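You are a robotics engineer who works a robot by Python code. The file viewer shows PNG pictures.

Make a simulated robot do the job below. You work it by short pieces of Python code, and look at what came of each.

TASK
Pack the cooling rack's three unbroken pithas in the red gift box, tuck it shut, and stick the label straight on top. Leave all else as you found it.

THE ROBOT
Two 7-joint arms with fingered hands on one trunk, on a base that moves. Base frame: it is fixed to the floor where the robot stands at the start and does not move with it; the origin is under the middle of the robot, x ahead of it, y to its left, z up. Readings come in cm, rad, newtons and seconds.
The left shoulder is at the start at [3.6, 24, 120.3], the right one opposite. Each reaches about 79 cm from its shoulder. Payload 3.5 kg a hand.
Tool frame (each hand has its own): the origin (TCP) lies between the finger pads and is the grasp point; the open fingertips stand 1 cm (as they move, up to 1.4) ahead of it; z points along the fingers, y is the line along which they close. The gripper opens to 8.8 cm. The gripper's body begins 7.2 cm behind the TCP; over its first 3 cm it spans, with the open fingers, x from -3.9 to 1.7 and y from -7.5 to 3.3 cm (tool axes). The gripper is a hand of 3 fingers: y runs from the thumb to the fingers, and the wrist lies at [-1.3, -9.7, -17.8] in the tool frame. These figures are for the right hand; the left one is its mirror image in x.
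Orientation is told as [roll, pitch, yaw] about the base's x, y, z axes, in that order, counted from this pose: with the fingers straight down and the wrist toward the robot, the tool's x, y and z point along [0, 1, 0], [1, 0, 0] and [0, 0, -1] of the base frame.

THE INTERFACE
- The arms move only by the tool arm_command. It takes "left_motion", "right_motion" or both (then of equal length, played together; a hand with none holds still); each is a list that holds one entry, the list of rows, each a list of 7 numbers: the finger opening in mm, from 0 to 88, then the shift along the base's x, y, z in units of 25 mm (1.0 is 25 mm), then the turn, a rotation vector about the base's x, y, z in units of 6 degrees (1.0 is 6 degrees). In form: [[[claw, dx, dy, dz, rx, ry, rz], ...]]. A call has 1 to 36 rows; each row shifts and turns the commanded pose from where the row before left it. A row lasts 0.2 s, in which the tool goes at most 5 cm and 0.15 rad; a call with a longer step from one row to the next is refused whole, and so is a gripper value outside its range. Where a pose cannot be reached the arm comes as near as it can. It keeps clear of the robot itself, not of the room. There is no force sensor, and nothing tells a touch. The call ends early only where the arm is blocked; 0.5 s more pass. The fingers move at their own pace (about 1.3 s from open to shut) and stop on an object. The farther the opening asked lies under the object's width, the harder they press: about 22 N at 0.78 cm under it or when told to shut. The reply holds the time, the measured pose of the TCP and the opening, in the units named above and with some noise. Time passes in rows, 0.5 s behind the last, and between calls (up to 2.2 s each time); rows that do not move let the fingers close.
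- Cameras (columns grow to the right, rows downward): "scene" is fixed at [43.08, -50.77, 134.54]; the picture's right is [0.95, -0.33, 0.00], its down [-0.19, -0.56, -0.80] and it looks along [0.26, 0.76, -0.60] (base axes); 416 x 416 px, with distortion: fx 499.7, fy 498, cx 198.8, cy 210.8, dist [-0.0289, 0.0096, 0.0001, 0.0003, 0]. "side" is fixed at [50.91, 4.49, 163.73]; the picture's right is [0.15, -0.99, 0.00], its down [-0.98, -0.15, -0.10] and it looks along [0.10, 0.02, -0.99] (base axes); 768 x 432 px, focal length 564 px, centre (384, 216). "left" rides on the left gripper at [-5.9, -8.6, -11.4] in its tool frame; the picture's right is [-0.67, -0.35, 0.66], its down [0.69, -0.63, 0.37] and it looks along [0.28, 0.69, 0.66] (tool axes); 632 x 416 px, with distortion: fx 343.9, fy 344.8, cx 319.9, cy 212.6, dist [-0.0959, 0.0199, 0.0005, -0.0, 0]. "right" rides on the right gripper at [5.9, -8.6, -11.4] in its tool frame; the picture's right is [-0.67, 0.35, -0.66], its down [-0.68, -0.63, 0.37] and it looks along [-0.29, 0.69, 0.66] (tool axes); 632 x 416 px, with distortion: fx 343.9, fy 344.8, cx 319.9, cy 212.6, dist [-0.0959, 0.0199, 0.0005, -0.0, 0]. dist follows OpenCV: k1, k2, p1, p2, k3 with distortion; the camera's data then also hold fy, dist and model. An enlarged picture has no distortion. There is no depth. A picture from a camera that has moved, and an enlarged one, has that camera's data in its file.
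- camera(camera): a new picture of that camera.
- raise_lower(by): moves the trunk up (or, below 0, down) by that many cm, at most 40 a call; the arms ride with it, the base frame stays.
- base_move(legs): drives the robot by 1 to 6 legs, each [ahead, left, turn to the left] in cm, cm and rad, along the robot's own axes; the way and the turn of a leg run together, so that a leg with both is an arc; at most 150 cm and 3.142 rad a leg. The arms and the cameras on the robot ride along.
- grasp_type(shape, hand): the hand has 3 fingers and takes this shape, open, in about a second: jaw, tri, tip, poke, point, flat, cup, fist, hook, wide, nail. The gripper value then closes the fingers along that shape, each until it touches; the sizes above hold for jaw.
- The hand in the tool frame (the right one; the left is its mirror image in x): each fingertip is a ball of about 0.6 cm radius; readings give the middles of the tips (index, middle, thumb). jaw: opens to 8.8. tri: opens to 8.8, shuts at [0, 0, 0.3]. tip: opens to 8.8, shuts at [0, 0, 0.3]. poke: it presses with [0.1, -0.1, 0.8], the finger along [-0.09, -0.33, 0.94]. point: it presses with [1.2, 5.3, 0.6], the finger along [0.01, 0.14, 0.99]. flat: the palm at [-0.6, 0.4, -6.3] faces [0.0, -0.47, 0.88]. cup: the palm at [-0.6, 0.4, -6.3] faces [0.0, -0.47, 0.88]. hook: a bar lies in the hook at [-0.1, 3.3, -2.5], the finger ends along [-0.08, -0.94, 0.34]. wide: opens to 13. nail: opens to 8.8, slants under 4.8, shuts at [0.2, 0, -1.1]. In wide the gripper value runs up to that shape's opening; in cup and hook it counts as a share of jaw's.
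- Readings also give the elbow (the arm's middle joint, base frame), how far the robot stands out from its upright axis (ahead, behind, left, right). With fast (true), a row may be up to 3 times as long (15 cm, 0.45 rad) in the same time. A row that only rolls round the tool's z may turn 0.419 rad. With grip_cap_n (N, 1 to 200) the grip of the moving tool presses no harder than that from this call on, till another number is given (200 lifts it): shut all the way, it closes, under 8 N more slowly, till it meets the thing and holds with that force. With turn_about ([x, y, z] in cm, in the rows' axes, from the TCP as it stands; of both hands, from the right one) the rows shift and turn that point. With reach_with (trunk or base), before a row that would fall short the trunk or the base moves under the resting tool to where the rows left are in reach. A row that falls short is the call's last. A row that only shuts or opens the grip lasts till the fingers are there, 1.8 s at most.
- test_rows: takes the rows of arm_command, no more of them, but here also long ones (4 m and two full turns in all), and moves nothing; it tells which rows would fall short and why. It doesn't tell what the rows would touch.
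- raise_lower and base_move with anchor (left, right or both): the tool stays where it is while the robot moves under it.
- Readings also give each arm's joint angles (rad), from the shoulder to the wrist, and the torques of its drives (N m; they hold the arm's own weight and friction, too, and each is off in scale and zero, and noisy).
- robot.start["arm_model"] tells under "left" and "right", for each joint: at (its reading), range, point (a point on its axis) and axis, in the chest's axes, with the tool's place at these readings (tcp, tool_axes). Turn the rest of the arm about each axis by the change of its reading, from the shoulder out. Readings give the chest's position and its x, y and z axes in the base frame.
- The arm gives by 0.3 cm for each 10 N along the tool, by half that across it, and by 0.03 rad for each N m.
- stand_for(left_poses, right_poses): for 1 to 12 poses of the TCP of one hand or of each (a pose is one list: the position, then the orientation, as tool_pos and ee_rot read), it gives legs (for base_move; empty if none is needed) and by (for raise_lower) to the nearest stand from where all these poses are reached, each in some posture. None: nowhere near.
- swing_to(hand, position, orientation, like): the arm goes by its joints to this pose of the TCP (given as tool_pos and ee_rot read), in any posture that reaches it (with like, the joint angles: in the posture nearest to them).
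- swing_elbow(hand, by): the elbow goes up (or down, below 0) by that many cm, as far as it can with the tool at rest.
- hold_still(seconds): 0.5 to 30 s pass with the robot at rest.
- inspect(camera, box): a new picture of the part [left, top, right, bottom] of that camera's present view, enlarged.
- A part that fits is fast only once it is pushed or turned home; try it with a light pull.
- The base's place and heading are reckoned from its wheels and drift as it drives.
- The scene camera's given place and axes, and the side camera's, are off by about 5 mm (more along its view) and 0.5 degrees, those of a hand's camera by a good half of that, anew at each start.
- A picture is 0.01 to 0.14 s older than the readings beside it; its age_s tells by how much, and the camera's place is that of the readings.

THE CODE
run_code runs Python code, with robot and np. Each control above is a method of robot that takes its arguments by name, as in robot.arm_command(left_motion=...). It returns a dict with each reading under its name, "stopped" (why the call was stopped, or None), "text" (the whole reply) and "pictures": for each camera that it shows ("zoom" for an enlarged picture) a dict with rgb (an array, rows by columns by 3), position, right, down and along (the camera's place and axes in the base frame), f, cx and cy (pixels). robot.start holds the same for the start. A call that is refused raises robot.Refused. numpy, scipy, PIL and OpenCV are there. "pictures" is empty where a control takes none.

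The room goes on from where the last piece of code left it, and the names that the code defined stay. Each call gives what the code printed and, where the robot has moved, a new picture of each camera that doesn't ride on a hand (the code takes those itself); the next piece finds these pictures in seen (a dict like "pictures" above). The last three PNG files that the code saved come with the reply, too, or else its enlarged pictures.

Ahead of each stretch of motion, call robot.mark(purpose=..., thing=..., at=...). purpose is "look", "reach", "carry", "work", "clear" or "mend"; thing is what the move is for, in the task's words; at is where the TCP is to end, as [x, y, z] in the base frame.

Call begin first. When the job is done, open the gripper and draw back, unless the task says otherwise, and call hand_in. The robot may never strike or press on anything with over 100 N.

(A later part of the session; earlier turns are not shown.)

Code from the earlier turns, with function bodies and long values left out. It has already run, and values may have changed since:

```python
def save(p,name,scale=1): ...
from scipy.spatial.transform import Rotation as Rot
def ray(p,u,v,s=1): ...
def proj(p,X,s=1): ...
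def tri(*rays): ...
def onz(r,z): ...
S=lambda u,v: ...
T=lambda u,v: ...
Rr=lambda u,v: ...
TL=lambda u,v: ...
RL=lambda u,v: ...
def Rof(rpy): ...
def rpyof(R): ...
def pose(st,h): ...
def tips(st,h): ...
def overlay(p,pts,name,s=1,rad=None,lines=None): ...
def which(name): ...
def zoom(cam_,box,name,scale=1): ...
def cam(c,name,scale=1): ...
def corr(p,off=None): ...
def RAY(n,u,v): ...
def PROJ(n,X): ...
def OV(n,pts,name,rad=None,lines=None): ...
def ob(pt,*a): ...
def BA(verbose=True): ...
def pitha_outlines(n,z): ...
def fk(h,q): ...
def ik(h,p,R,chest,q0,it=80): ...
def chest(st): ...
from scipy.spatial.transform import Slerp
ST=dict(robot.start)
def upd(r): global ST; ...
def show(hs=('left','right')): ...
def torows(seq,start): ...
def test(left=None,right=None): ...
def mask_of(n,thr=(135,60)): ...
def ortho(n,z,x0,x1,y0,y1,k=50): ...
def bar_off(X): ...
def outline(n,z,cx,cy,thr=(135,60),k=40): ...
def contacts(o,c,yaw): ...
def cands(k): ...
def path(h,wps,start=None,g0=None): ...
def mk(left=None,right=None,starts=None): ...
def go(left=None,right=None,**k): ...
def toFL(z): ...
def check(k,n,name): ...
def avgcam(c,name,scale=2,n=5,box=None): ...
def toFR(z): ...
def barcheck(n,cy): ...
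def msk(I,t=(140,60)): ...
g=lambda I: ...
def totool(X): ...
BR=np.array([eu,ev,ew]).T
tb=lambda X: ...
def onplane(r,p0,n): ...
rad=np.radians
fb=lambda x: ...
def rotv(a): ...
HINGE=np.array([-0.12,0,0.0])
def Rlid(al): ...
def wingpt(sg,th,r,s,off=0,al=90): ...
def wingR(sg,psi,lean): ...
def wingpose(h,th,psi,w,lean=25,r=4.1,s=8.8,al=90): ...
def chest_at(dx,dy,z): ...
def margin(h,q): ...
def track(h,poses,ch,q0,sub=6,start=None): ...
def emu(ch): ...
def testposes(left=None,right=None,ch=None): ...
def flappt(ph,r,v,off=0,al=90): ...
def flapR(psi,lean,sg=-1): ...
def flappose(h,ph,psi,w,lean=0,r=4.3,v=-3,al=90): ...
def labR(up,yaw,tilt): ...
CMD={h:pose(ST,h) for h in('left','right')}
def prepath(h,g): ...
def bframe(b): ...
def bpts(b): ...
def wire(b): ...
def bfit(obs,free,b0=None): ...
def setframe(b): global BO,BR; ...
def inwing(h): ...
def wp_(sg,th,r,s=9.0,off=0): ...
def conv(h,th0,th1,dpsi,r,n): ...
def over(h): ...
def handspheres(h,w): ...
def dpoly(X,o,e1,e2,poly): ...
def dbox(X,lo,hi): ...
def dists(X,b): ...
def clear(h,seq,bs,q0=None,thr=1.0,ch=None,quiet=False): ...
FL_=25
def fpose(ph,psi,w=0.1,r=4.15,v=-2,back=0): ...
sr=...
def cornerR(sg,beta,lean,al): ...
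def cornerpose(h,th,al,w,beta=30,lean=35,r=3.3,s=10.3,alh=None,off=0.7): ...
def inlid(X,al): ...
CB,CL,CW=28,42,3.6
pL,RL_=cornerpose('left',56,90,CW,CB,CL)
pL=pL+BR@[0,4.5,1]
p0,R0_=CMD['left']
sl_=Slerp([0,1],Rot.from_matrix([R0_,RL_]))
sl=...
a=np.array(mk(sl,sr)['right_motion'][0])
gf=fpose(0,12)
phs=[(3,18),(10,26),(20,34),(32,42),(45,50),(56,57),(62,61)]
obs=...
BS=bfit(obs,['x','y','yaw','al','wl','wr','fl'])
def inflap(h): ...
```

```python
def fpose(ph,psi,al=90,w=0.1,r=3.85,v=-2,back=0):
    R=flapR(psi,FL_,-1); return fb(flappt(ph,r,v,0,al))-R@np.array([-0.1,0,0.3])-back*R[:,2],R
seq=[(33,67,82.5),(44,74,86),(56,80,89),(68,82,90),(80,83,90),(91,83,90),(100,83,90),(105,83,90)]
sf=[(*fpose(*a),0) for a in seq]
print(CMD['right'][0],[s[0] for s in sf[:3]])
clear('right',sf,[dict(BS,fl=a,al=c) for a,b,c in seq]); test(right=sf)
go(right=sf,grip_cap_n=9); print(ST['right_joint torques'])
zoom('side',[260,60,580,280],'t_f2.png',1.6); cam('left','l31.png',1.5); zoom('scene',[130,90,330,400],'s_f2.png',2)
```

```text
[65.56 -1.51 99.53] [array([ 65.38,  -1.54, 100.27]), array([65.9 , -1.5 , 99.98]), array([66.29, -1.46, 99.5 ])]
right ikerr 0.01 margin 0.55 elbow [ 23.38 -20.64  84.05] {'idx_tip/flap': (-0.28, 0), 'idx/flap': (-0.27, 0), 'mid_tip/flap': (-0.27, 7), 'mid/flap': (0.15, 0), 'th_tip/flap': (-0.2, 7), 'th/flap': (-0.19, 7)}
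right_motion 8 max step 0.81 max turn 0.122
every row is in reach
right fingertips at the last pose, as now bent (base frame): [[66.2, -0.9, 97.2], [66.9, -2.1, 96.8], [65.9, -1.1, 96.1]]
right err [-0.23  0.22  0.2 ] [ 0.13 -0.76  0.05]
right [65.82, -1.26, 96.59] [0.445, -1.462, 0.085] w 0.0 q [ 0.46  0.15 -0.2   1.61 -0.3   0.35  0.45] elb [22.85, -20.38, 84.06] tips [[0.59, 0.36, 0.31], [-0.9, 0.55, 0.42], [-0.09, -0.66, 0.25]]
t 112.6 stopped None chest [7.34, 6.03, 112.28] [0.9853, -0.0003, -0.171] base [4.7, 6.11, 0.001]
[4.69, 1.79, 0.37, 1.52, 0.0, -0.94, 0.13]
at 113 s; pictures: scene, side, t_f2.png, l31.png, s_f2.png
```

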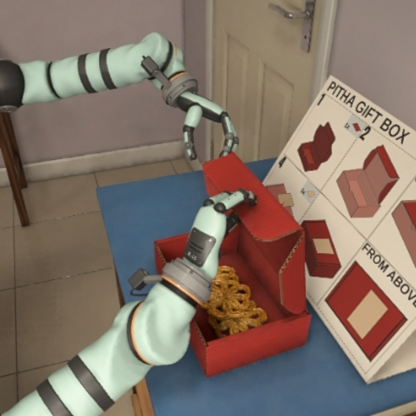

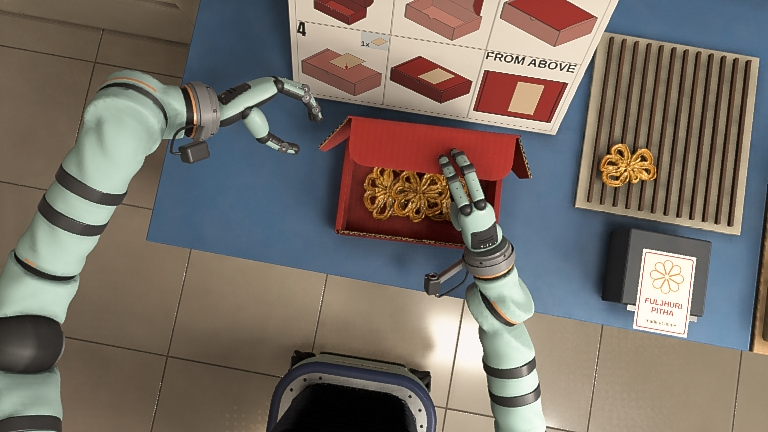

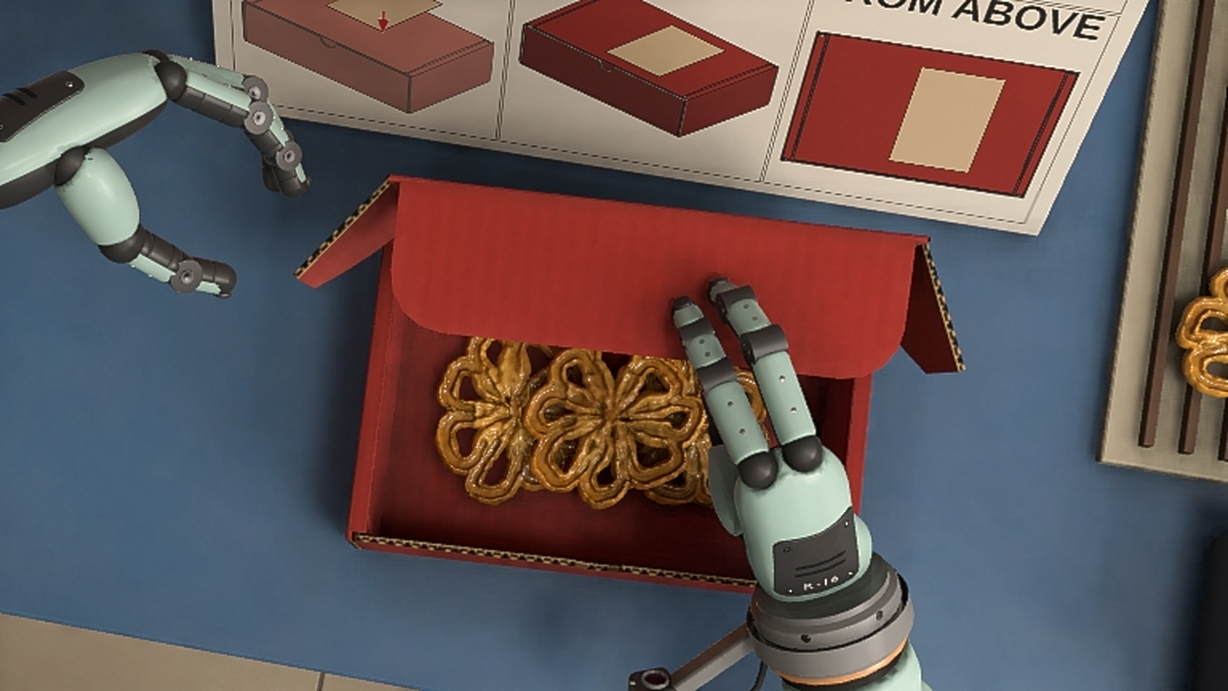

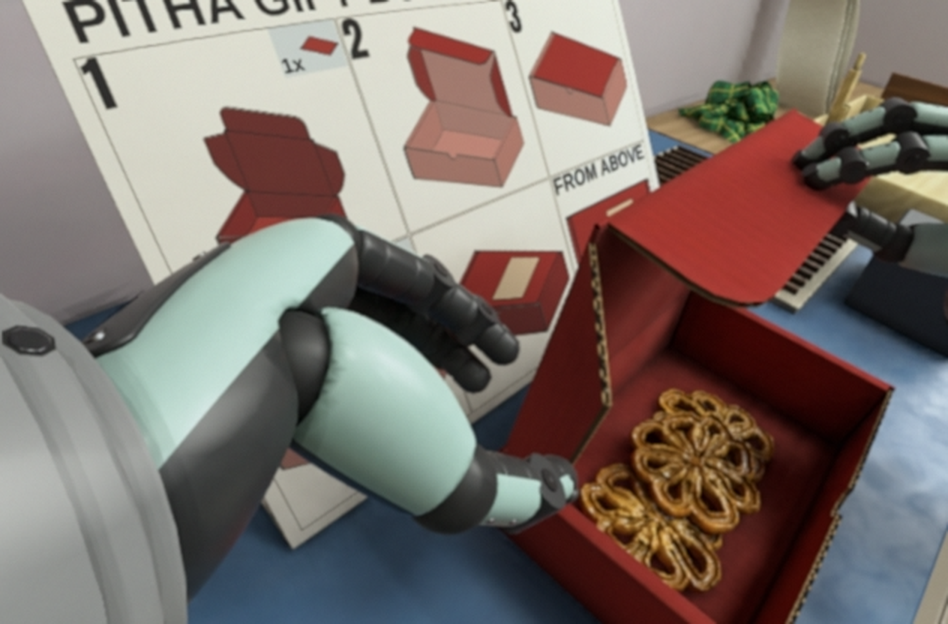

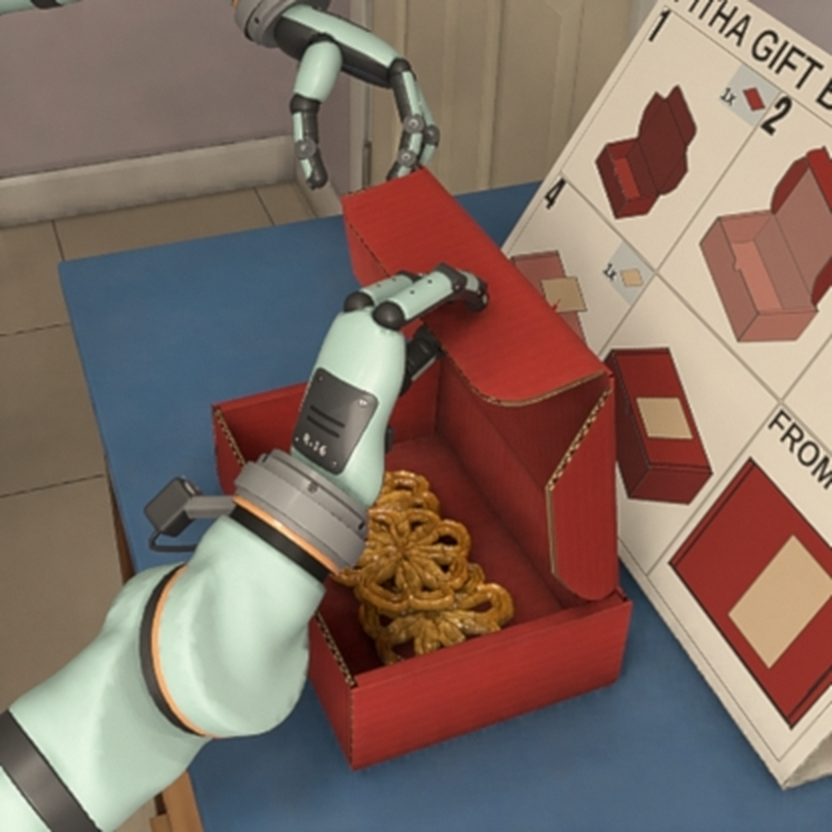

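```python
obs=[('lidL','t_f2.png',389,176),('lidR','t_f2.png',931,237),('wingL','t_f2.png',296,275),('wingR','t_f2.png',964,369),('FLT','t_f2.png',346,538),('flapL','t_f2.png',428,329),('flapR','t_f2.png',868,378),
('lidL','l31.png',598,226),('wingL','l31.png',609,405),('FRT','l31.png',892,389),('flapL','l31.png',750,304),('lidR','l31.png',797,111),
('FLT','s_f2.png',212,406),('FRT','s_f2.png',353,689),('BRT','s_f2.png',633,601),('FRB','s_f2.png',354,770),('BRB','s_f2.png',618,680),('lidR','s_f2.png',614,374),('lidL','s_f2.png',423,168),('wingR','s_f2.png',549,489),('flapR','s_f2.png',479,396),('flapL','s_f2.png',344,206)]
BS=bfit(obs,['x','y','yaw','al','wl','wr','fl']); setframe(BS); print(inflap('right'))
```

```text
{'x': 71.81, 'y': 0.87, 'z': 82.65, 'yaw': 2.17, 'pit': 0.0, 'rol': 0.0, 'al': 81.72, 'wl': 47.09, 'wr': 60.55, 'fl': 89.06}
[('lidL', 't_f2.png', 0.14), ('lidR', 't_f2.png', 0.14), ('wingL', 't_f2.png', 0.06), ('wingR', 't_f2.png', 0.03), ('FLT', 't_f2.png', 0.18), ('flapL', 't_f2.png', 0.64), ('flapR', 't_f2.png', 0.24), ('lidL', 'l31.png', 0.22), ('wingL', 'l31.png', 0.05), ('FRT', 'l31.png', 0.28), ('flapL', 'l31.png', 0.44), ('lidR', 'l31.png', 0.29), ('FLT', 's_f2.png', 0.18), ('FRT', 's_f2.png', 0.13), ('BRT', 's_f2.png', 0.18), ('FRB', 's_f2.png', 0.11), ('BRB', 's_f2.png', 0.16), ('lidR', 's_f2.png', 0.06), ('lidL', 's_f2.png', 0.09), ('wingR', 's_f2.png', 0.18), ('flapR', 's_f2.png', 0.47), ('flapL', 's_f2.png', 0.09)]
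[[ 3.8  -1.23  0.24]
 [ 2.97 -2.49  0.24]
 [ 3.78 -1.87 -0.82]]
at 113 s; pictures: none, as the robot has not moved
```

```python
p0,R0_=CMD['right']; ftt=lambda w:np.array([-0.2,0.5+w/2,0.33])
f0=np.array(ST['right_tool_pos'])+R0_@ftt(0); ref=fb(flappt(BS['fl'],3.4,-2,0.6,BS['al']))
def fpush(ph,al,w,R=R0_): return (f0+fb(flappt(ph,3.4,-2,0.6,al))-ref-R@ftt(w),R,w*10)
sq=[(90,82,0.7),(91,83,1.4),(95,85,2.0),(102,87,2.0),(109,89,2.0),(114,90,2.0),(115,90,2.0)]
sf=[fpush(*a) for a in sq]
clear('right',sf,[dict(BS,fl=a,al=c) for a,c,_ in sq]); test(right=sf)
go(right=sf,grip_cap_n=14); print(ST['right_joint torques'])
zoom('side',[260,60,580,280],'t_f3.png',1.6); cam('left','l32.png',1.5); zoom('scene',[130,90,330,400],'s_f3.png',2)
```

```text
right ikerr 0.02 margin 0.53 elbow [ 24.84 -19.92  84.45] {'idx_tip/flap': (-0.29, 0), 'idx/flap': (-0.02, 2), 'mid_tip/flap': (-0.54, 6), 'mid/flap': (-0.06, 6), 'th_tip/flap': (0.66, 0), 'th/flap': (0.71, 0)}
right_motion 7 max step 0.62 max turn 0.0
every row is in reach
right fingertips at the last pose, as now bent (base frame): [[67.9, -0.5, 95.1], [68.7, -1.7, 95.2], [68.0, -1.1, 94.0]]
right err [-0.26  0.04  0.26] [ 0.19 -0.75  0.04]
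right [67.67, -1.15, 94.96] [0.455, -1.462, 0.075] w 2.28 q [ 0.51  0.13 -0.18  1.48 -0.32  0.45  0.41] elb [24.78, -19.9, 84.22] tips [[0.53, 1.74, 0.37], [-0.91, 1.95, 0.39], [0.0, -1.61, 0.17]]
t 114.6 stopped None chest [7.38, 5.98, 112.28] [0.9852, -0.0002, -0.1713] base [4.71, 6.11, 0.001]
[6.17, 0.64, -0.3, 2.38, -0.16, -0.66, 0.08]
at 115 s; pictures: scene, side, t_f3.png, l32.png, s_f3.png
```

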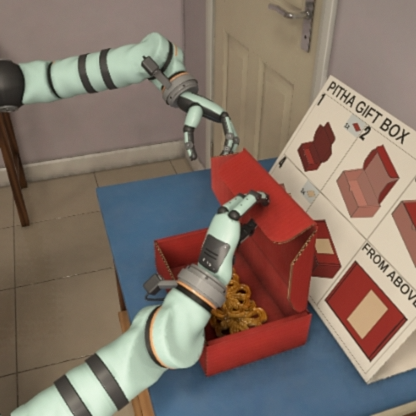

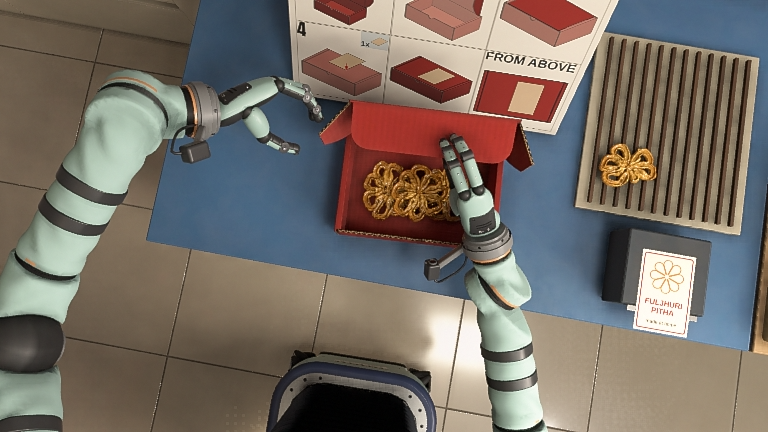

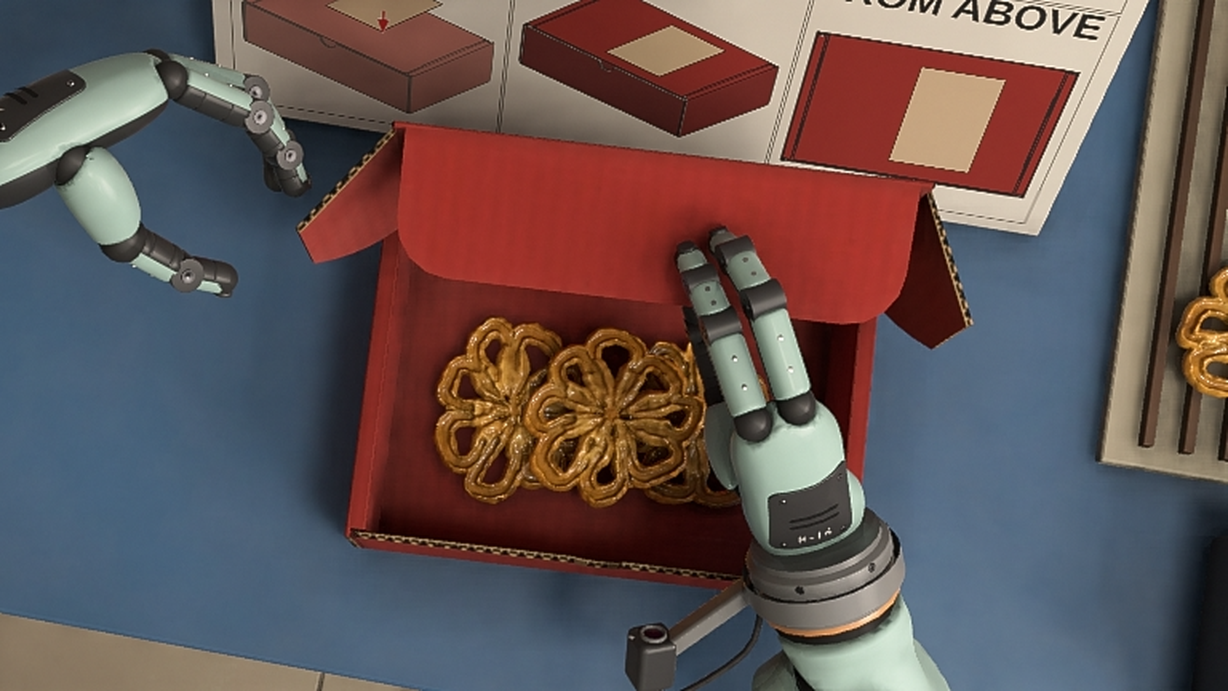

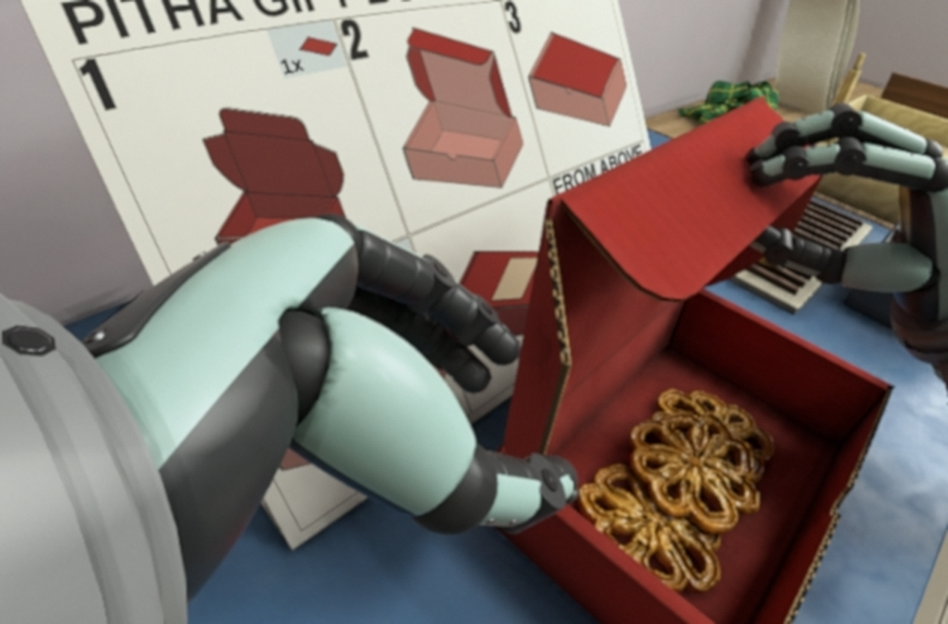

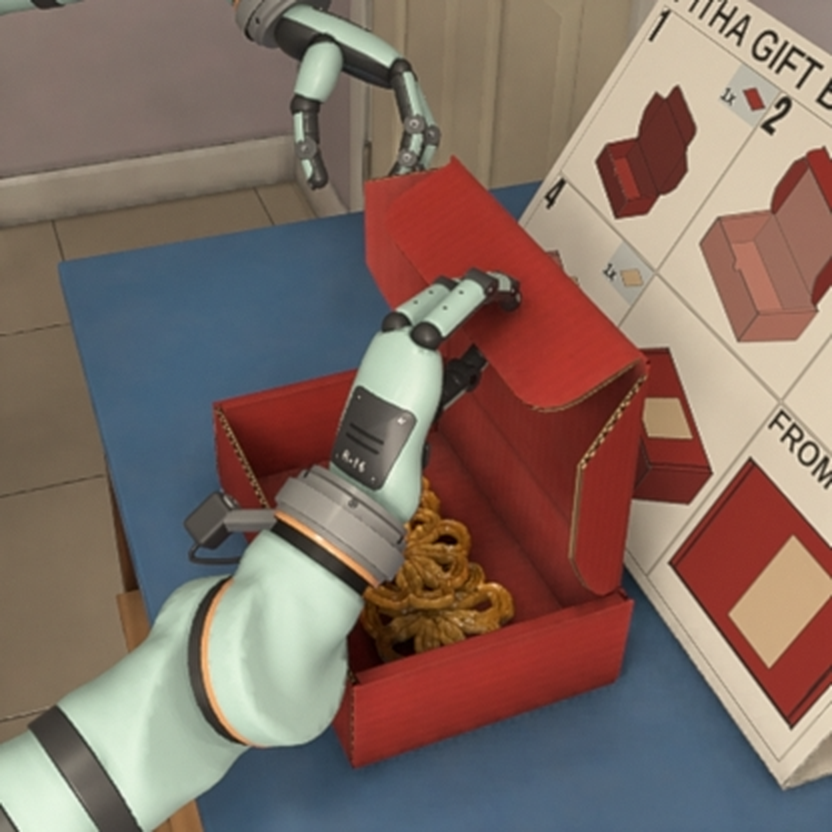

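```python
obs=[('lidL','t_f3.png',394,122),('lidR','t_f3.png',936,185),('wingL','t_f3.png',298,229),('wingR','t_f3.png',971,324),('FLT','t_f3.png',346,536),('flapL','t_f3.png',436,277),('flapR','t_f3.png',872,322),
('lidL','l32.png',550,200),('wingL','l32.png',569,362),('FRT','l32.png',891,388),('flapL','l32.png',675,299),('lidR','l32.png',763,98),
('FLT','s_f3.png',214,404),('FRT','s_f3.png',354,687),('BRT','s_f3.png',633,601),('FRB','s_f3.png',355,768),('BRB','s_f3.png',618,680),('lidR','s_f3.png',649,361),('lidL','s_f3.png',453,156),('wingR','s_f3.png',578,467),('wingL','s_f3.png',365,182)]
BS=bfit(obs,['x','y','yaw','al','wl','wr','fl']); setframe(BS); print(inflap('right'))
CB,CL,CW=27,45,3.55
BR_=dict(BS,fl=75)
pR,RR_=cornerpose('right',60,90,CW,CB,CL); pR=pR+BR@[0,-2.2,0.5]
pL,RL_=cornerpose('left',47,90,CW,CB,CL); pL=pL+BR@[0,2.2,0.5]
rel=[fpush(105,90,2.2),fpush(90,90,2.6),fpush(76,90,2.8)]
p1,R1,_=rel[-1]; sl_=Slerp([0,1],Rot.from_matrix([R1,RR_])); print(np.degrees(Rot.from_matrix(RR_@R1.T).magnitude()))
sr=rel+path('right',[(p1+BR@[-3.5,-1.5,1.2],sl_(0.1).as_matrix(),30,2),(fb([-9.5,-11,15]),sl_(0.42).as_matrix(),34,5),(fb([-6.5,-16.5,13]),sl_(0.75).as_matrix(),35.5,5),(pR,RR_,35.5,4)],start=(p1,R1),g0=28)
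sl=path('left',[(pL,RL_,35.5,8)])
qR=clear('right',sr,[dict(BS,fl=a) for a in(105,90,76)]+[BR_]*(len(sr)-3)); qL=clear('left',sl,BR_); print(qR,qL)
sq=[(60,90),(78,90),(95,90),(95,75),(95,60),(95,45),(95,33)]
test(sl+[sl[-1]]*(len(sr)-len(sl))+[(*cornerpose('left',a,c,CW,CB,CL),35.5) for a,c in sq],sr+[(*cornerpose('right',a,c,CW,CB,CL),35.5) for a,c in sq])
```

```text
{'x': 71.88, 'y': 0.91, 'z': 82.65, 'yaw': 2.25, 'pit': 0.0, 'rol': 0.0, 'al': 89.34, 'wl': 47.59, 'wr': 61.44, 'fl': 112.39}
[('lidL', 't_f3.png', 0.19), ('lidR', 't_f3.png', 0.15), ('wingL', 't_f3.png', 0.09), ('wingR', 't_f3.png', 0.07), ('FLT', 't_f3.png', 0.16), ('flapL', 't_f3.png', 0.67), ('flapR', 't_f3.png', 0.01), ('lidL', 'l32.png', 0.2), ('wingL', 'l32.png', 0.01), ('FRT', 'l32.png', 0.24), ('flapL', 'l32.png', 0.29), ('lidR', 'l32.png', 0.29), ('FLT', 's_f3.png', 0.1), ('FRT', 's_f3.png', 0.14), ('BRT', 's_f3.png', 0.14), ('FRB', 's_f3.png', 0.07), ('BRB', 's_f3.png', 0.1), ('lidR', 's_f3.png', 0.13), ('lidL', 's_f3.png', 0.21), ('wingR', 's_f3.png', 0.32), ('wingL', 's_f3.png', 0.23)]
[[ 3.7  -1.24  0.85]
 [ 2.99 -2.5   0.69]
 [ 5.27 -1.82 -2.11]]
91.5168786781335
right ikerr 0.02 margin 0.36 elbow [ 42.45 -25.93 112.27] {'idx_tip/flap': (-0.31, 2), 'idx/flap': (-0.26, 2), 'mid_tip/flap': (-0.5, 0), 'mid/flap': (-0.05, 0)}
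left ikerr 0.02 margin 0.82 elbow [ 40.43  38.17 102.72] {}
[ 1.67  0.69 -2.2   0.46 -0.04  1.41  2.05] [ 1.23  0.57 -0.52  0.88  2.04 -1.32  0.4 ]
left_motion 26 max step 2.81 max turn 0.262
right_motion 26 max step 2.74 max turn 0.262
every row is in reach
left fingertips at the last pose, as now bent (base frame): [[62.9, 8.7, 89.0], [63.9, 9.7, 88.8], [60.9, 11.3, 85.4]]
right fingertips at the last pose, as now bent (base frame): [[63.2, -8.0, 88.3], [64.3, -8.6, 88.3], [62.1, -9.8, 86.0]]
at 115 s; pictures: scene, side
```

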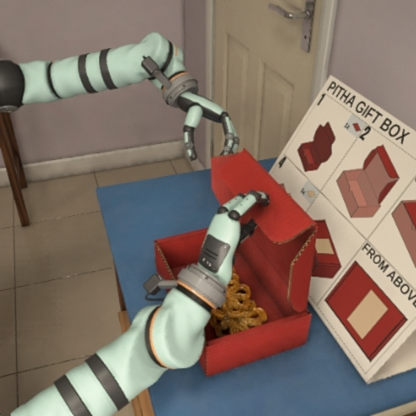

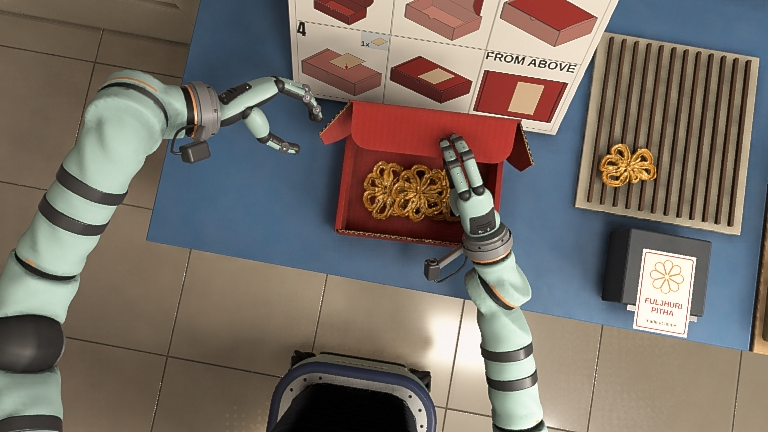

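```python
Rf=lambda ps: flapR(ps,FL_,-1)
rel=[fpush(105,90,2.2,Rf(80)),fpush(92,90,2.6,Rf(74)),fpush(78,90,2.8,Rf(67))]
p1,R1,_=rel[-1]; R2_=Rf(52); sl_=Slerp([0,1],Rot.from_matrix([R2_,RR_])); print(np.degrees(Rot.from_matrix(RR_@R2_.T).magnitude()))
sr=rel+path('right',[(p1+BR@[-3.6,-1.2,1.6],R2_,30,3),(fb([-8.8,-11,15.8]),sl_(0.35).as_matrix(),34,4),(fb([-6.3,-16.2,13.2]),sl_(0.75).as_matrix(),35.5,4),(pR,RR_,35.5,3)],start=(p1,R1),g0=28)
qR=clear('right',sr,[dict(BS,fl=a) for a in(105,92,78)]+[BR_]*(len(sr)-3)); print(qR)
test(sl,sr)
t=robot.test_rows(**mk(sl+[sl[-1]]*(len(sr)-len(sl))+[(*cornerpose('left',a,c,CW,CB,CL),35.5) for a,c in sq],sr+[(*cornerpose('right',a,c,CW,CB,CL),35.5) for a,c in sq]))['text']; print(t)
```

```text
65.10208242968834
right ikerr 0.02 margin 0.42 elbow [ 41.54 -26.73 106.93] {'idx_tip/flap': (-0.25, 0), 'idx/flap': (-0.03, 3), 'mid_tip/flap': (-0.5, 0), 'mid/flap': (-0.04, 0)}
[ 1.36  0.63 -0.61  0.45  2.4  -1.58  0.1 ]
left_motion 17 max step 0.67 max turn 0.008
right_motion 17 max step 2.98 max turn 0.122
every row is in reach
left fingertips at the last pose, as now bent (base frame): [[73.3, 13.7, 93.7], [73.8, 14.6, 92.7], [69.2, 16.2, 93.3]]
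right fingertips at the last pose, as now bent (base frame): [[72.9, -11.6, 93.7], [73.6, -12.3, 92.8], [70.5, -13.6, 93.5]]
every row is in reach
left fingertips at the last pose, as now bent (base frame): [[62.9, 8.7, 89.0], [63.9, 9.7, 88.8], [60.9, 11.3, 85.4]]
right fingertips at the last pose, as now bent (base frame): [[63.2, -8.0, 88.3], [64.3, -8.6, 88.3], [62.0, -9.8, 86.0]]
at 115 s; pictures: scene, side
```

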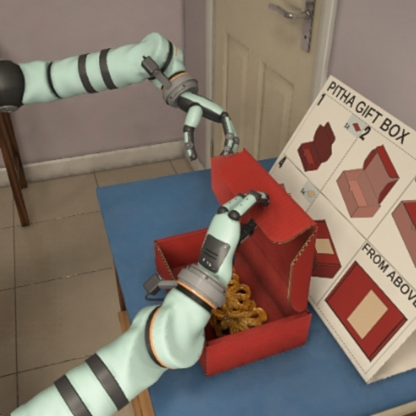

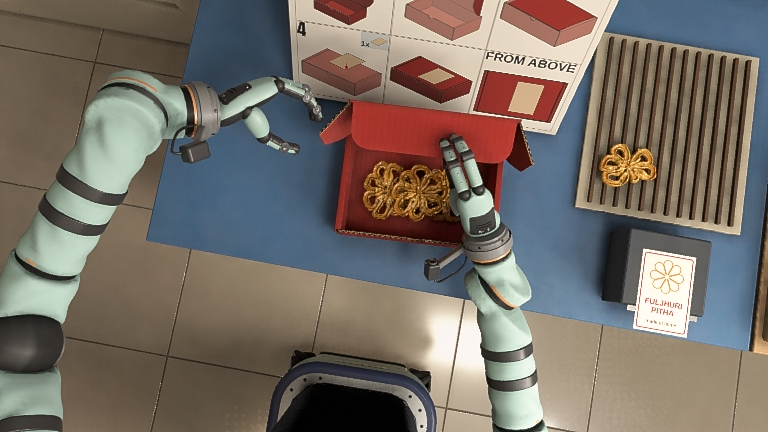

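```python
robot.mark(purpose='reach',thing='side wings of the box lid',at=[float(x) for x in pR])
sl=[(CMD['left'][0],CMD['left'][1],36)]*8+[(a,b,36) for a,b,c in sl]; sr=[(a,b,36 if c>35 else c) for a,b,c in sr]; CW=3.6
go(sl,sr)
zoom('side',[260,60,580,280],'t_c0.png',1.6); cam('left','l33.png',1.5); cam('right','r33.png',1.5)
```

```text
left err [-0.01 -0.01  0.07] [-0.01  0.07  0.11]
right err [-0.08 -0.07  0.21] [ 0.17 -0.23  0.08]
left [71.43, 15.25, 93.66] [-0.786, 0.001, -0.43] w 3.55 q [ 1.22  0.59 -0.52  0.92  2.03 -1.31  0.42] elb [40.19, 38.8, 102.47] tips [[-0.46, 2.44, 0.29], [0.85, 2.43, 0.33], [0.08, -2.38, 0.19]]
right [71.9, -13.02, 93.8] [0.786, -0.005, 0.512] w 3.63 q [ 1.32  0.66 -0.56  0.56  2.35 -1.57  0.15] elb [40.77, -27.78, 105.85] tips [[0.61, 2.53, 0.28], [-0.88, 2.42, 0.26], [0.08, -2.44, 0.19]]
t 119.3 stopped None chest [7.46, 5.96, 112.25] [0.9848, -0.0001, -0.1739] base [4.7, 6.11, 0.001]
at 119 s; pictures: scene, side, t_c0.png, l33.png, r33.png
```

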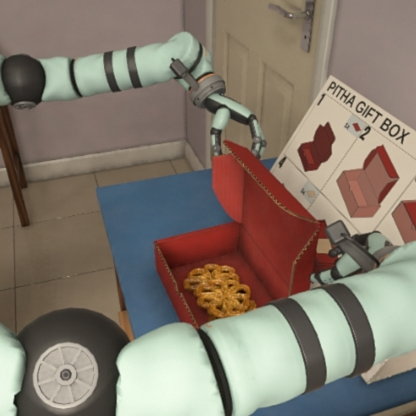

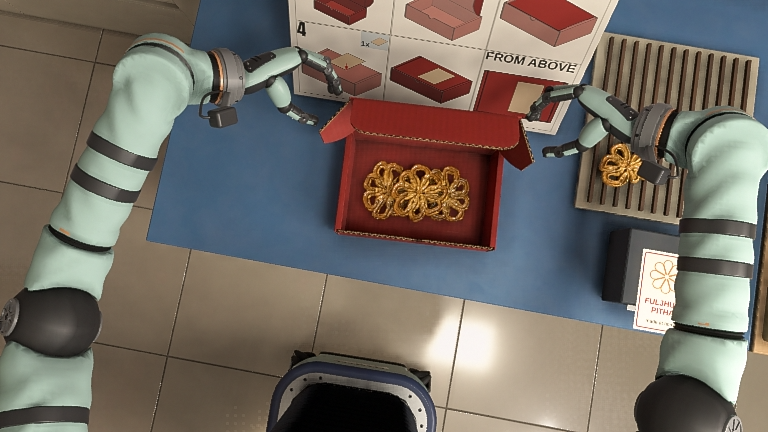

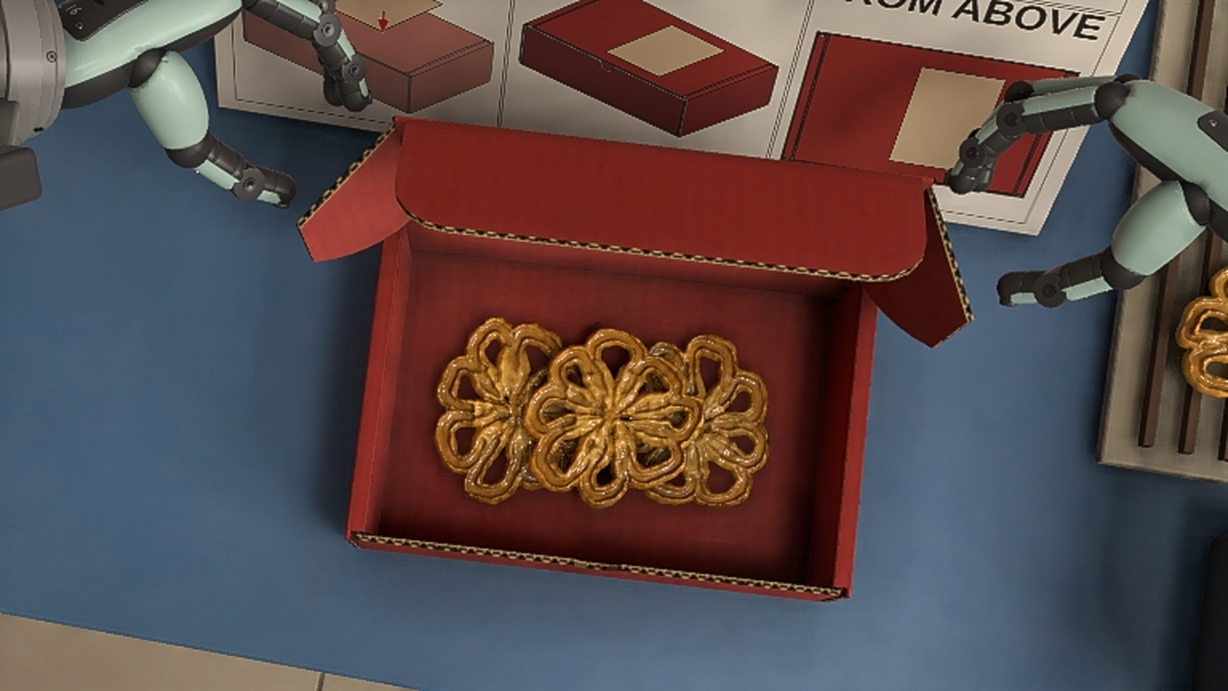

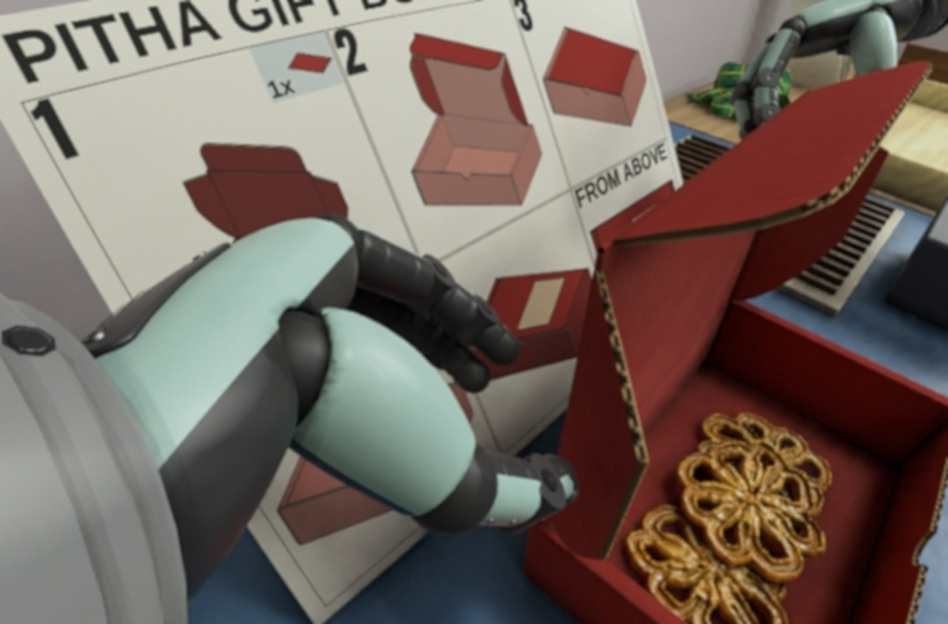

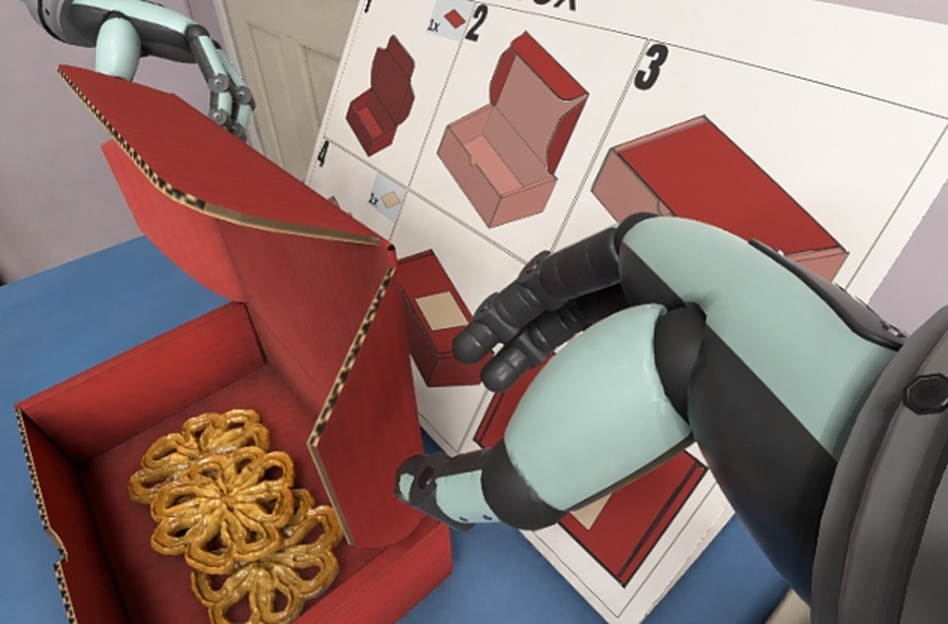

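```python
obs=[('lidL','t_c0.png',394,117),('lidR','t_c0.png',936,181),('wingL','t_c0.png',298,226),('wingR','t_c0.png',971,319),('FLT','t_c0.png',346,536),('FRT','t_c0.png',850,596),('flapL','t_c0.png',432,225),('flapR','t_c0.png',892,277),
('lidL','l33.png',600,250),('wingL','l33.png',646,462),('flapL','l33.png',830,198),('flapR','l33.png',927,65),
('lidR','r33.png',394,247),('wingR','r33.png',312,444),('flapR','r33.png',180,197),('flapL','r33.png',61,68),('FLT','r33.png',15,405),('BRT','r33.png',450,528),('wingL','r33.png',104,142),('BLT','r33.png',238,303)]
BS=bfit(obs,['x','y','yaw','al','wl','wr','fl']); setframe(BS); print(inwing('left'),inwing('right'))
al=BS['al']
def cseq(h,ths,al): return [(*cornerpose(h,t,al,CW,CB,CL),36) for t in ths]
def outby(h,t,d): 
    p,R=cornerpose(h,t,al,CW,CB,CL); return (p+BR@[0,(1 if h=='left' else -1)*d,0],R,36)
sl=[outby('left',48,1.3),outby('left',48,0.3)]+cseq('left',[55,65,75,85,93,98,100],al)
sr=[outby('right',61,1.3),outby('right',61,0.3)]+cseq('right',[65,72,80,88,94,98,100],al)
test(sl,sr)
robot.mark(purpose='work',thing='side wings of the box lid',at=[float(x) for x in sr[-1][0]])
go(sl,sr)
zoom('side',[260,60,580,280],'t_c1.png',1.6); cam('left','l34.png',1.5); cam('right','r34.png',1.5)
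```

```text
{'x': 71.9, 'y': 0.86, 'z': 82.65, 'yaw': 2.32, 'pit': 0.0, 'rol': 0.0, 'al': 90.72, 'wl': 46.62, 'wr': 60.95, 'fl': 58.97}
[('lidL', 't_c0.png', 0.23), ('lidR', 't_c0.png', 0.2), ('wingL', 't_c0.png', 0.2), ('wingR', 't_c0.png', 0.14), ('FLT', 't_c0.png', 0.23), ('FRT', 't_c0.png', 0.21), ('flapL', 't_c0.png', 0.52), ('flapR', 't_c0.png', 0.48), ('lidL', 'l33.png', 0.13), ('wingL', 'l33.png', 0.25), ('flapL', 'l33.png', 0.14), ('flapR', 'l33.png', 0.08), ('lidR', 'r33.png', 0.17), ('wingR', 'r33.png', 0.16), ('flapR', 'r33.png', 0.19), ('flapL', 'r33.png', 0.42), ('FLT', 'r33.png', 0.35), ('BRT', 'r33.png', 0.5), ('wingL', 'r33.png', 0.39), ('BLT', 'r33.png', 0.5)]
[[ 0.22 11.15  3.19]
 [ 0.48 10.2   4.06]
 [ 4.97 10.8   2.27]] [[-0.33 11.41  2.25]
 [-0.2  10.38  3.32]
 [ 4.64 11.03  2.52]]
left_motion 9 max step 1.12 max turn 0.013
right_motion 9 max step 1.04 max turn 0.013
every row is in reach
left fingertips at the last pose, as now bent (base frame): [[72.2, 8.8, 93.1], [72.7, 9.7, 92.1], [68.1, 11.2, 92.8]]
right fingertips at the last pose, as now bent (base frame): [[72.9, -6.9, 93.3], [73.4, -7.9, 92.2], [68.9, -9.7, 93.0]]
left err [ 0.03  0.13 -0.09] [ 0.21 -0.11 -0.02]
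right err [ 0.06 -0.08 -0.07] [-0.09 -0.32  0.02]
left [70.38, 10.43, 93.02] [-0.787, 0.011, -0.431] w 3.6 q [ 1.22  0.53 -0.57  1.    1.94 -1.23  0.52] elb [40.12, 37.54, 101.73] tips [[-0.46, 2.44, 0.29], [0.85, 2.43, 0.33], [-0.14, -2.52, 0.23]]
right [71.18, -8.76, 93.04] [0.787, 0.007, 0.512] w 3.74 q [ 1.27  0.65 -0.58  0.73  2.27 -1.46  0.24] elb [40.3, -27.78, 104.58] tips [[0.61, 2.53, 0.28], [-0.88, 2.42, 0.26], [0.02, -2.51, 0.24]]
t 121.6 stopped None chest [7.6, 5.97, 112.21] [0.9847, -0.0001, -0.1745] base [4.71, 6.11, 0.001]
at 122 s; pictures: scene, side, t_c1.png, l34.png, r34.png
```

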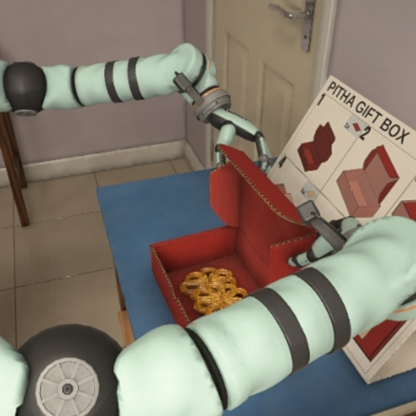

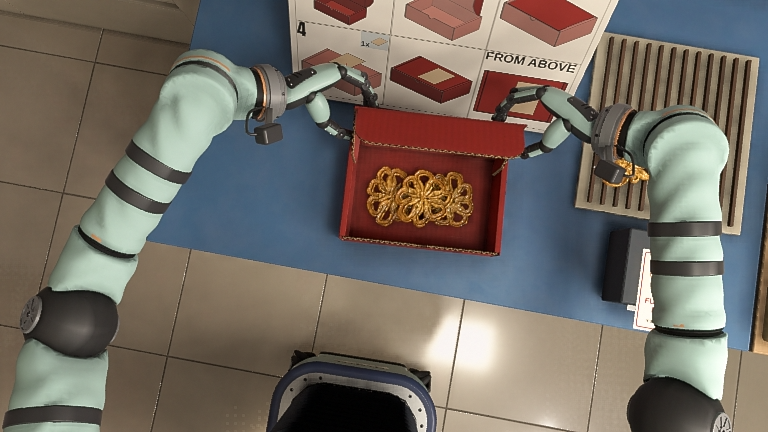

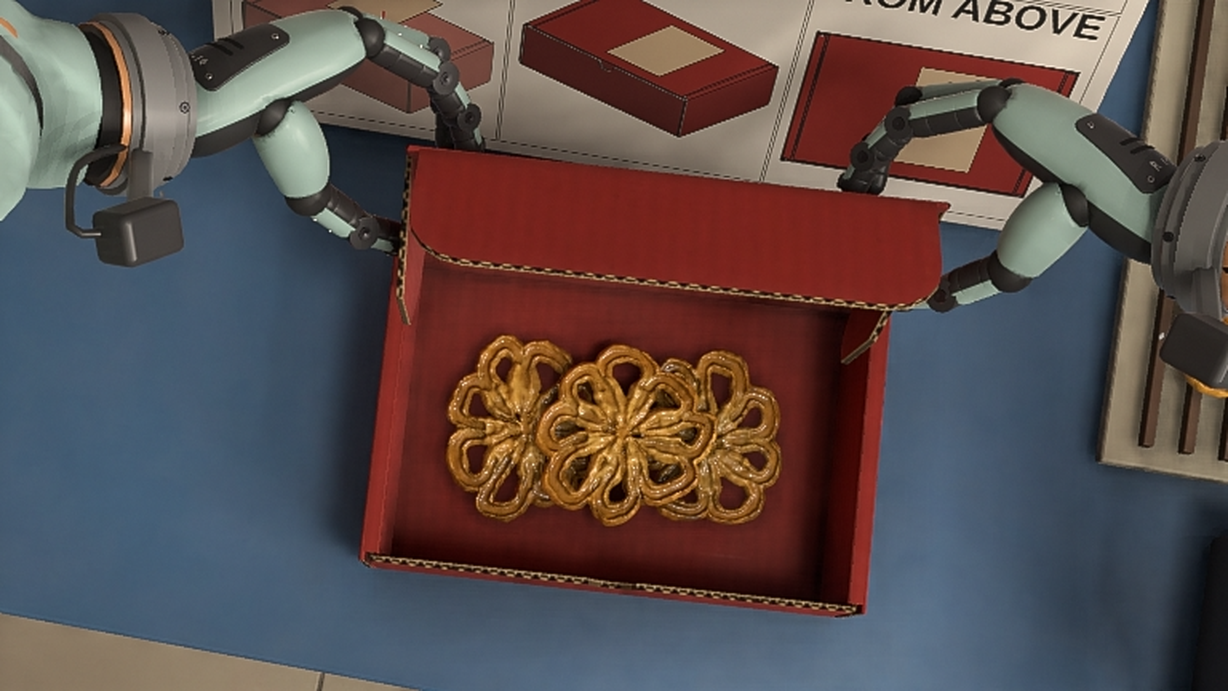

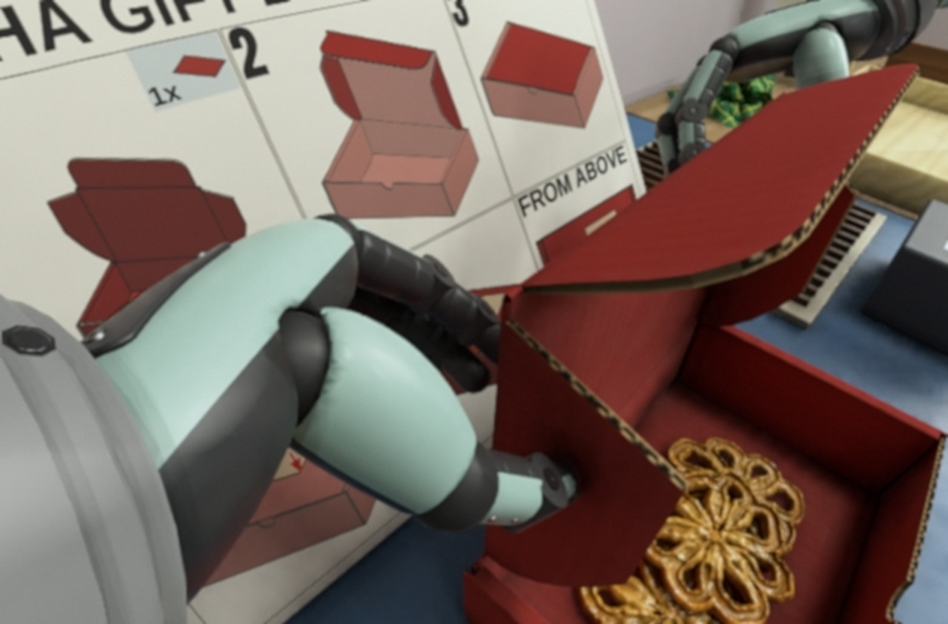

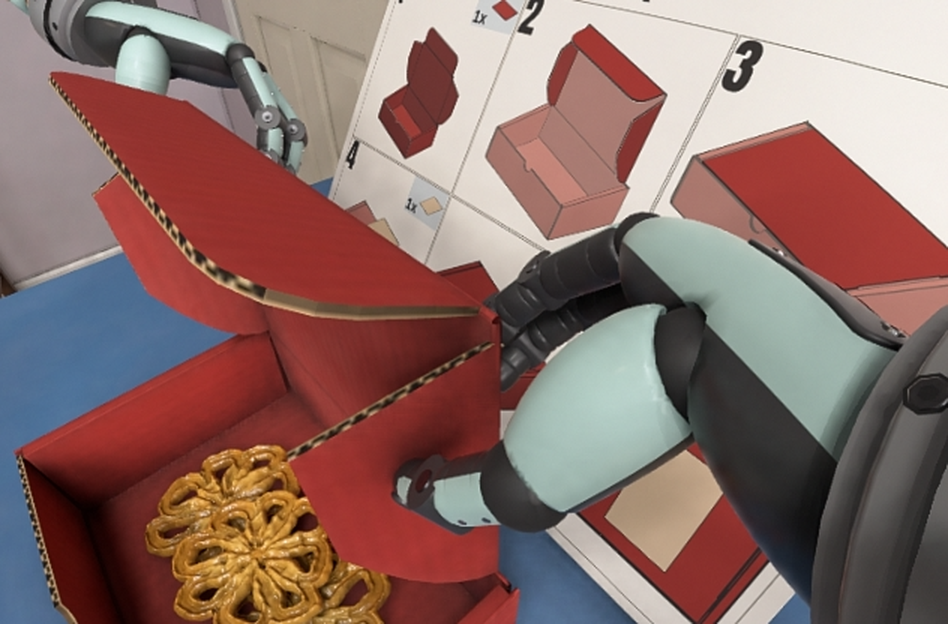

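```python
obs=[('lidL','t_c1.png',409,146),('lidR','t_c1.png',949,204),('wingL','t_c1.png',400,296),('FLT','t_c1.png',360,556),('FRT','t_c1.png',865,612),
('lidL','l34.png',508,288),('wingL','l34.png',684,484),('flapR','l34.png',917,68),('FRT','l34.png',944,434),('BLT','l34.png',465,573),
('lidR','r34.png',497,312),('wingR','r34.png',289,457),('flapL','r34.png',52,75),('FLT','r34.png',17,454),('BRT','r34.png',520,588),('wingL','r34.png',94,196)]
BS=bfit(obs,['x','y','yaw','al','wl','wr','fl']); setframe(BS); print(inwing('left'),inwing('right'),inlid(tips(ST,'left'),BS['al']),inlid(tips(ST,'right'),BS['al']))
def lidframe(b):
    o,R=bframe(b); return o+R@HINGE,R@Rlid(b['al'])
def attach(h,b):
    o,R=lidframe(b); p,Rr=CMD[h]; return R.T@(p-o),R.T@Rr
def ride(a,b,d=(0,0,0),g=36):
    o,R=lidframe(b); return (o+R@(a[0]+np.array(d,float)),R@a[1],g)
AL,AR=attach('left',BS),attach('right',BS); BC=dict(BS)
bs=[dict(BC,al=a,x=BC['x']-dx) for a,dx in[(89.5,0),(87,0.1),(83,0.3),(78,0.5),(72,0.8),(66,1.1),(61,1.3),(58,1.4)]]
dv=[0.15,0.3,0.4,0.4,0.4,0.4,0.4,0.4]
sl=[ride(AL,b,(0,-d,0)) for b,d in zip(bs,dv)]; sr=[ride(AR,b) for b in bs]
clear('left',sl,bs,thr=0.3); clear('right',sr,bs,thr=0.3); test(sl,sr)
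robot.mark(purpose='work',thing='box lid',at=[float(x) for x in sr[-1][0]])
go(sl,sr)
zoom('side',[260,60,580,280],'t_c2.png',1.6); cam('left','l35.png',1.5); cam('right','r35.png',1.5)
```

```text
{'x': 71.29, 'y': 0.25, 'z': 82.65, 'yaw': 2.64, 'pit': 0.0, 'rol': 0.0, 'al': 89.52, 'wl': 90.95, 'wr': 111.55, 'fl': 57.48}
[('lidL', 't_c1.png', 0.15), ('lidR', 't_c1.png', 0.17), ('wingL', 't_c1.png', 0.16), ('FLT', 't_c1.png', 0.24), ('FRT', 't_c1.png', 0.3), ('lidL', 'l34.png', 0.39), ('wingL', 'l34.png', 0.1), ('flapR', 'l34.png', 0.17), ('FRT', 'l34.png', 0.14), ('BLT', 'l34.png', 0.15), ('lidR', 'r34.png', 0.26), ('wingR', 'r34.png', 0.06), ('flapL', 'r34.png', 0.12), ('FLT', 'r34.png', 0.1), ('BRT', 'r34.png', 0.18), ('wingL', 'r34.png', 0.15)]
[[-1.66 10.45 -1.76]
 [-2.06  9.49 -0.96]
 [ 2.58 10.36  0.83]] [[-0.42 10.59 -3.45]
 [-1.13  9.55 -2.65]
 [ 2.6  10.28  0.61]] [[ 1.69  8.62 10.45]
 [ 2.08  9.42  9.49]
 [-2.59 11.13 10.36]] [[ 1.66 -7.3  10.59]
 [ 2.03 -8.3   9.55]
 [-2.65 -9.96 10.28]]
left ikerr 0.01 margin 0.84 elbow [32.94 43.3  93.87] {'th_tip/wl': (-0.4, 2), 'th/wl': (-0.01, 7)}
right ikerr 0.01 margin 0.59 elbow [ 30.52 -36.2   95.51] {'th_tip/wr': (-0.25, 0), 'th/wr': (0.06, 0)}
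left_motion 8 max step 1.39 max turn 0.105
right_motion 8 max step 1.38 max turn 0.105
every row is in reach
left fingertips at the last pose, as now bent (base frame): [[65.1, 8.1, 92.4], [66.0, 9.0, 91.8], [61.6, 10.5, 90.0]]
right fingertips at the last pose, as now bent (base frame): [[65.7, -7.2, 92.5], [66.7, -8.1, 91.8], [62.4, -10.0, 90.0]]
left err [ 0.    0.07 -0.09] [ 0.27  0.13 -0.01]
right err [ 0.02 -0.04  0.13] [-0.01 -0.27 -0.27]
left [63.57, 9.73, 91.29] [-0.515, -0.468, -0.497] w 3.43 q [ 0.83  0.65 -0.55  1.68  1.35 -0.76  0.43] elb [32.98, 43.69, 94.2] tips [[-0.46, 2.44, 0.29], [0.85, 2.43, 0.33], [-0.12, -2.47, 0.3]]
right [64.35, -8.97, 91.45] [0.521, -0.479, 0.572] w 3.77 q [ 0.75  0.82 -0.4   1.54  1.96 -0.89 -0.09] elb [30.14, -36.22, 95.76] tips [[0.48, 2.53, 0.3], [-0.88, 2.42, 0.26], [0.0, -2.52, 0.35]]
t 123.9 stopped None chest [7.48, 5.96, 112.23] [0.9849, -0.0001, -0.1728] base [4.71, 6.11, 0.001]
at 124 s; pictures: scene, side, t_c2.png, l35.png, r35.png
```

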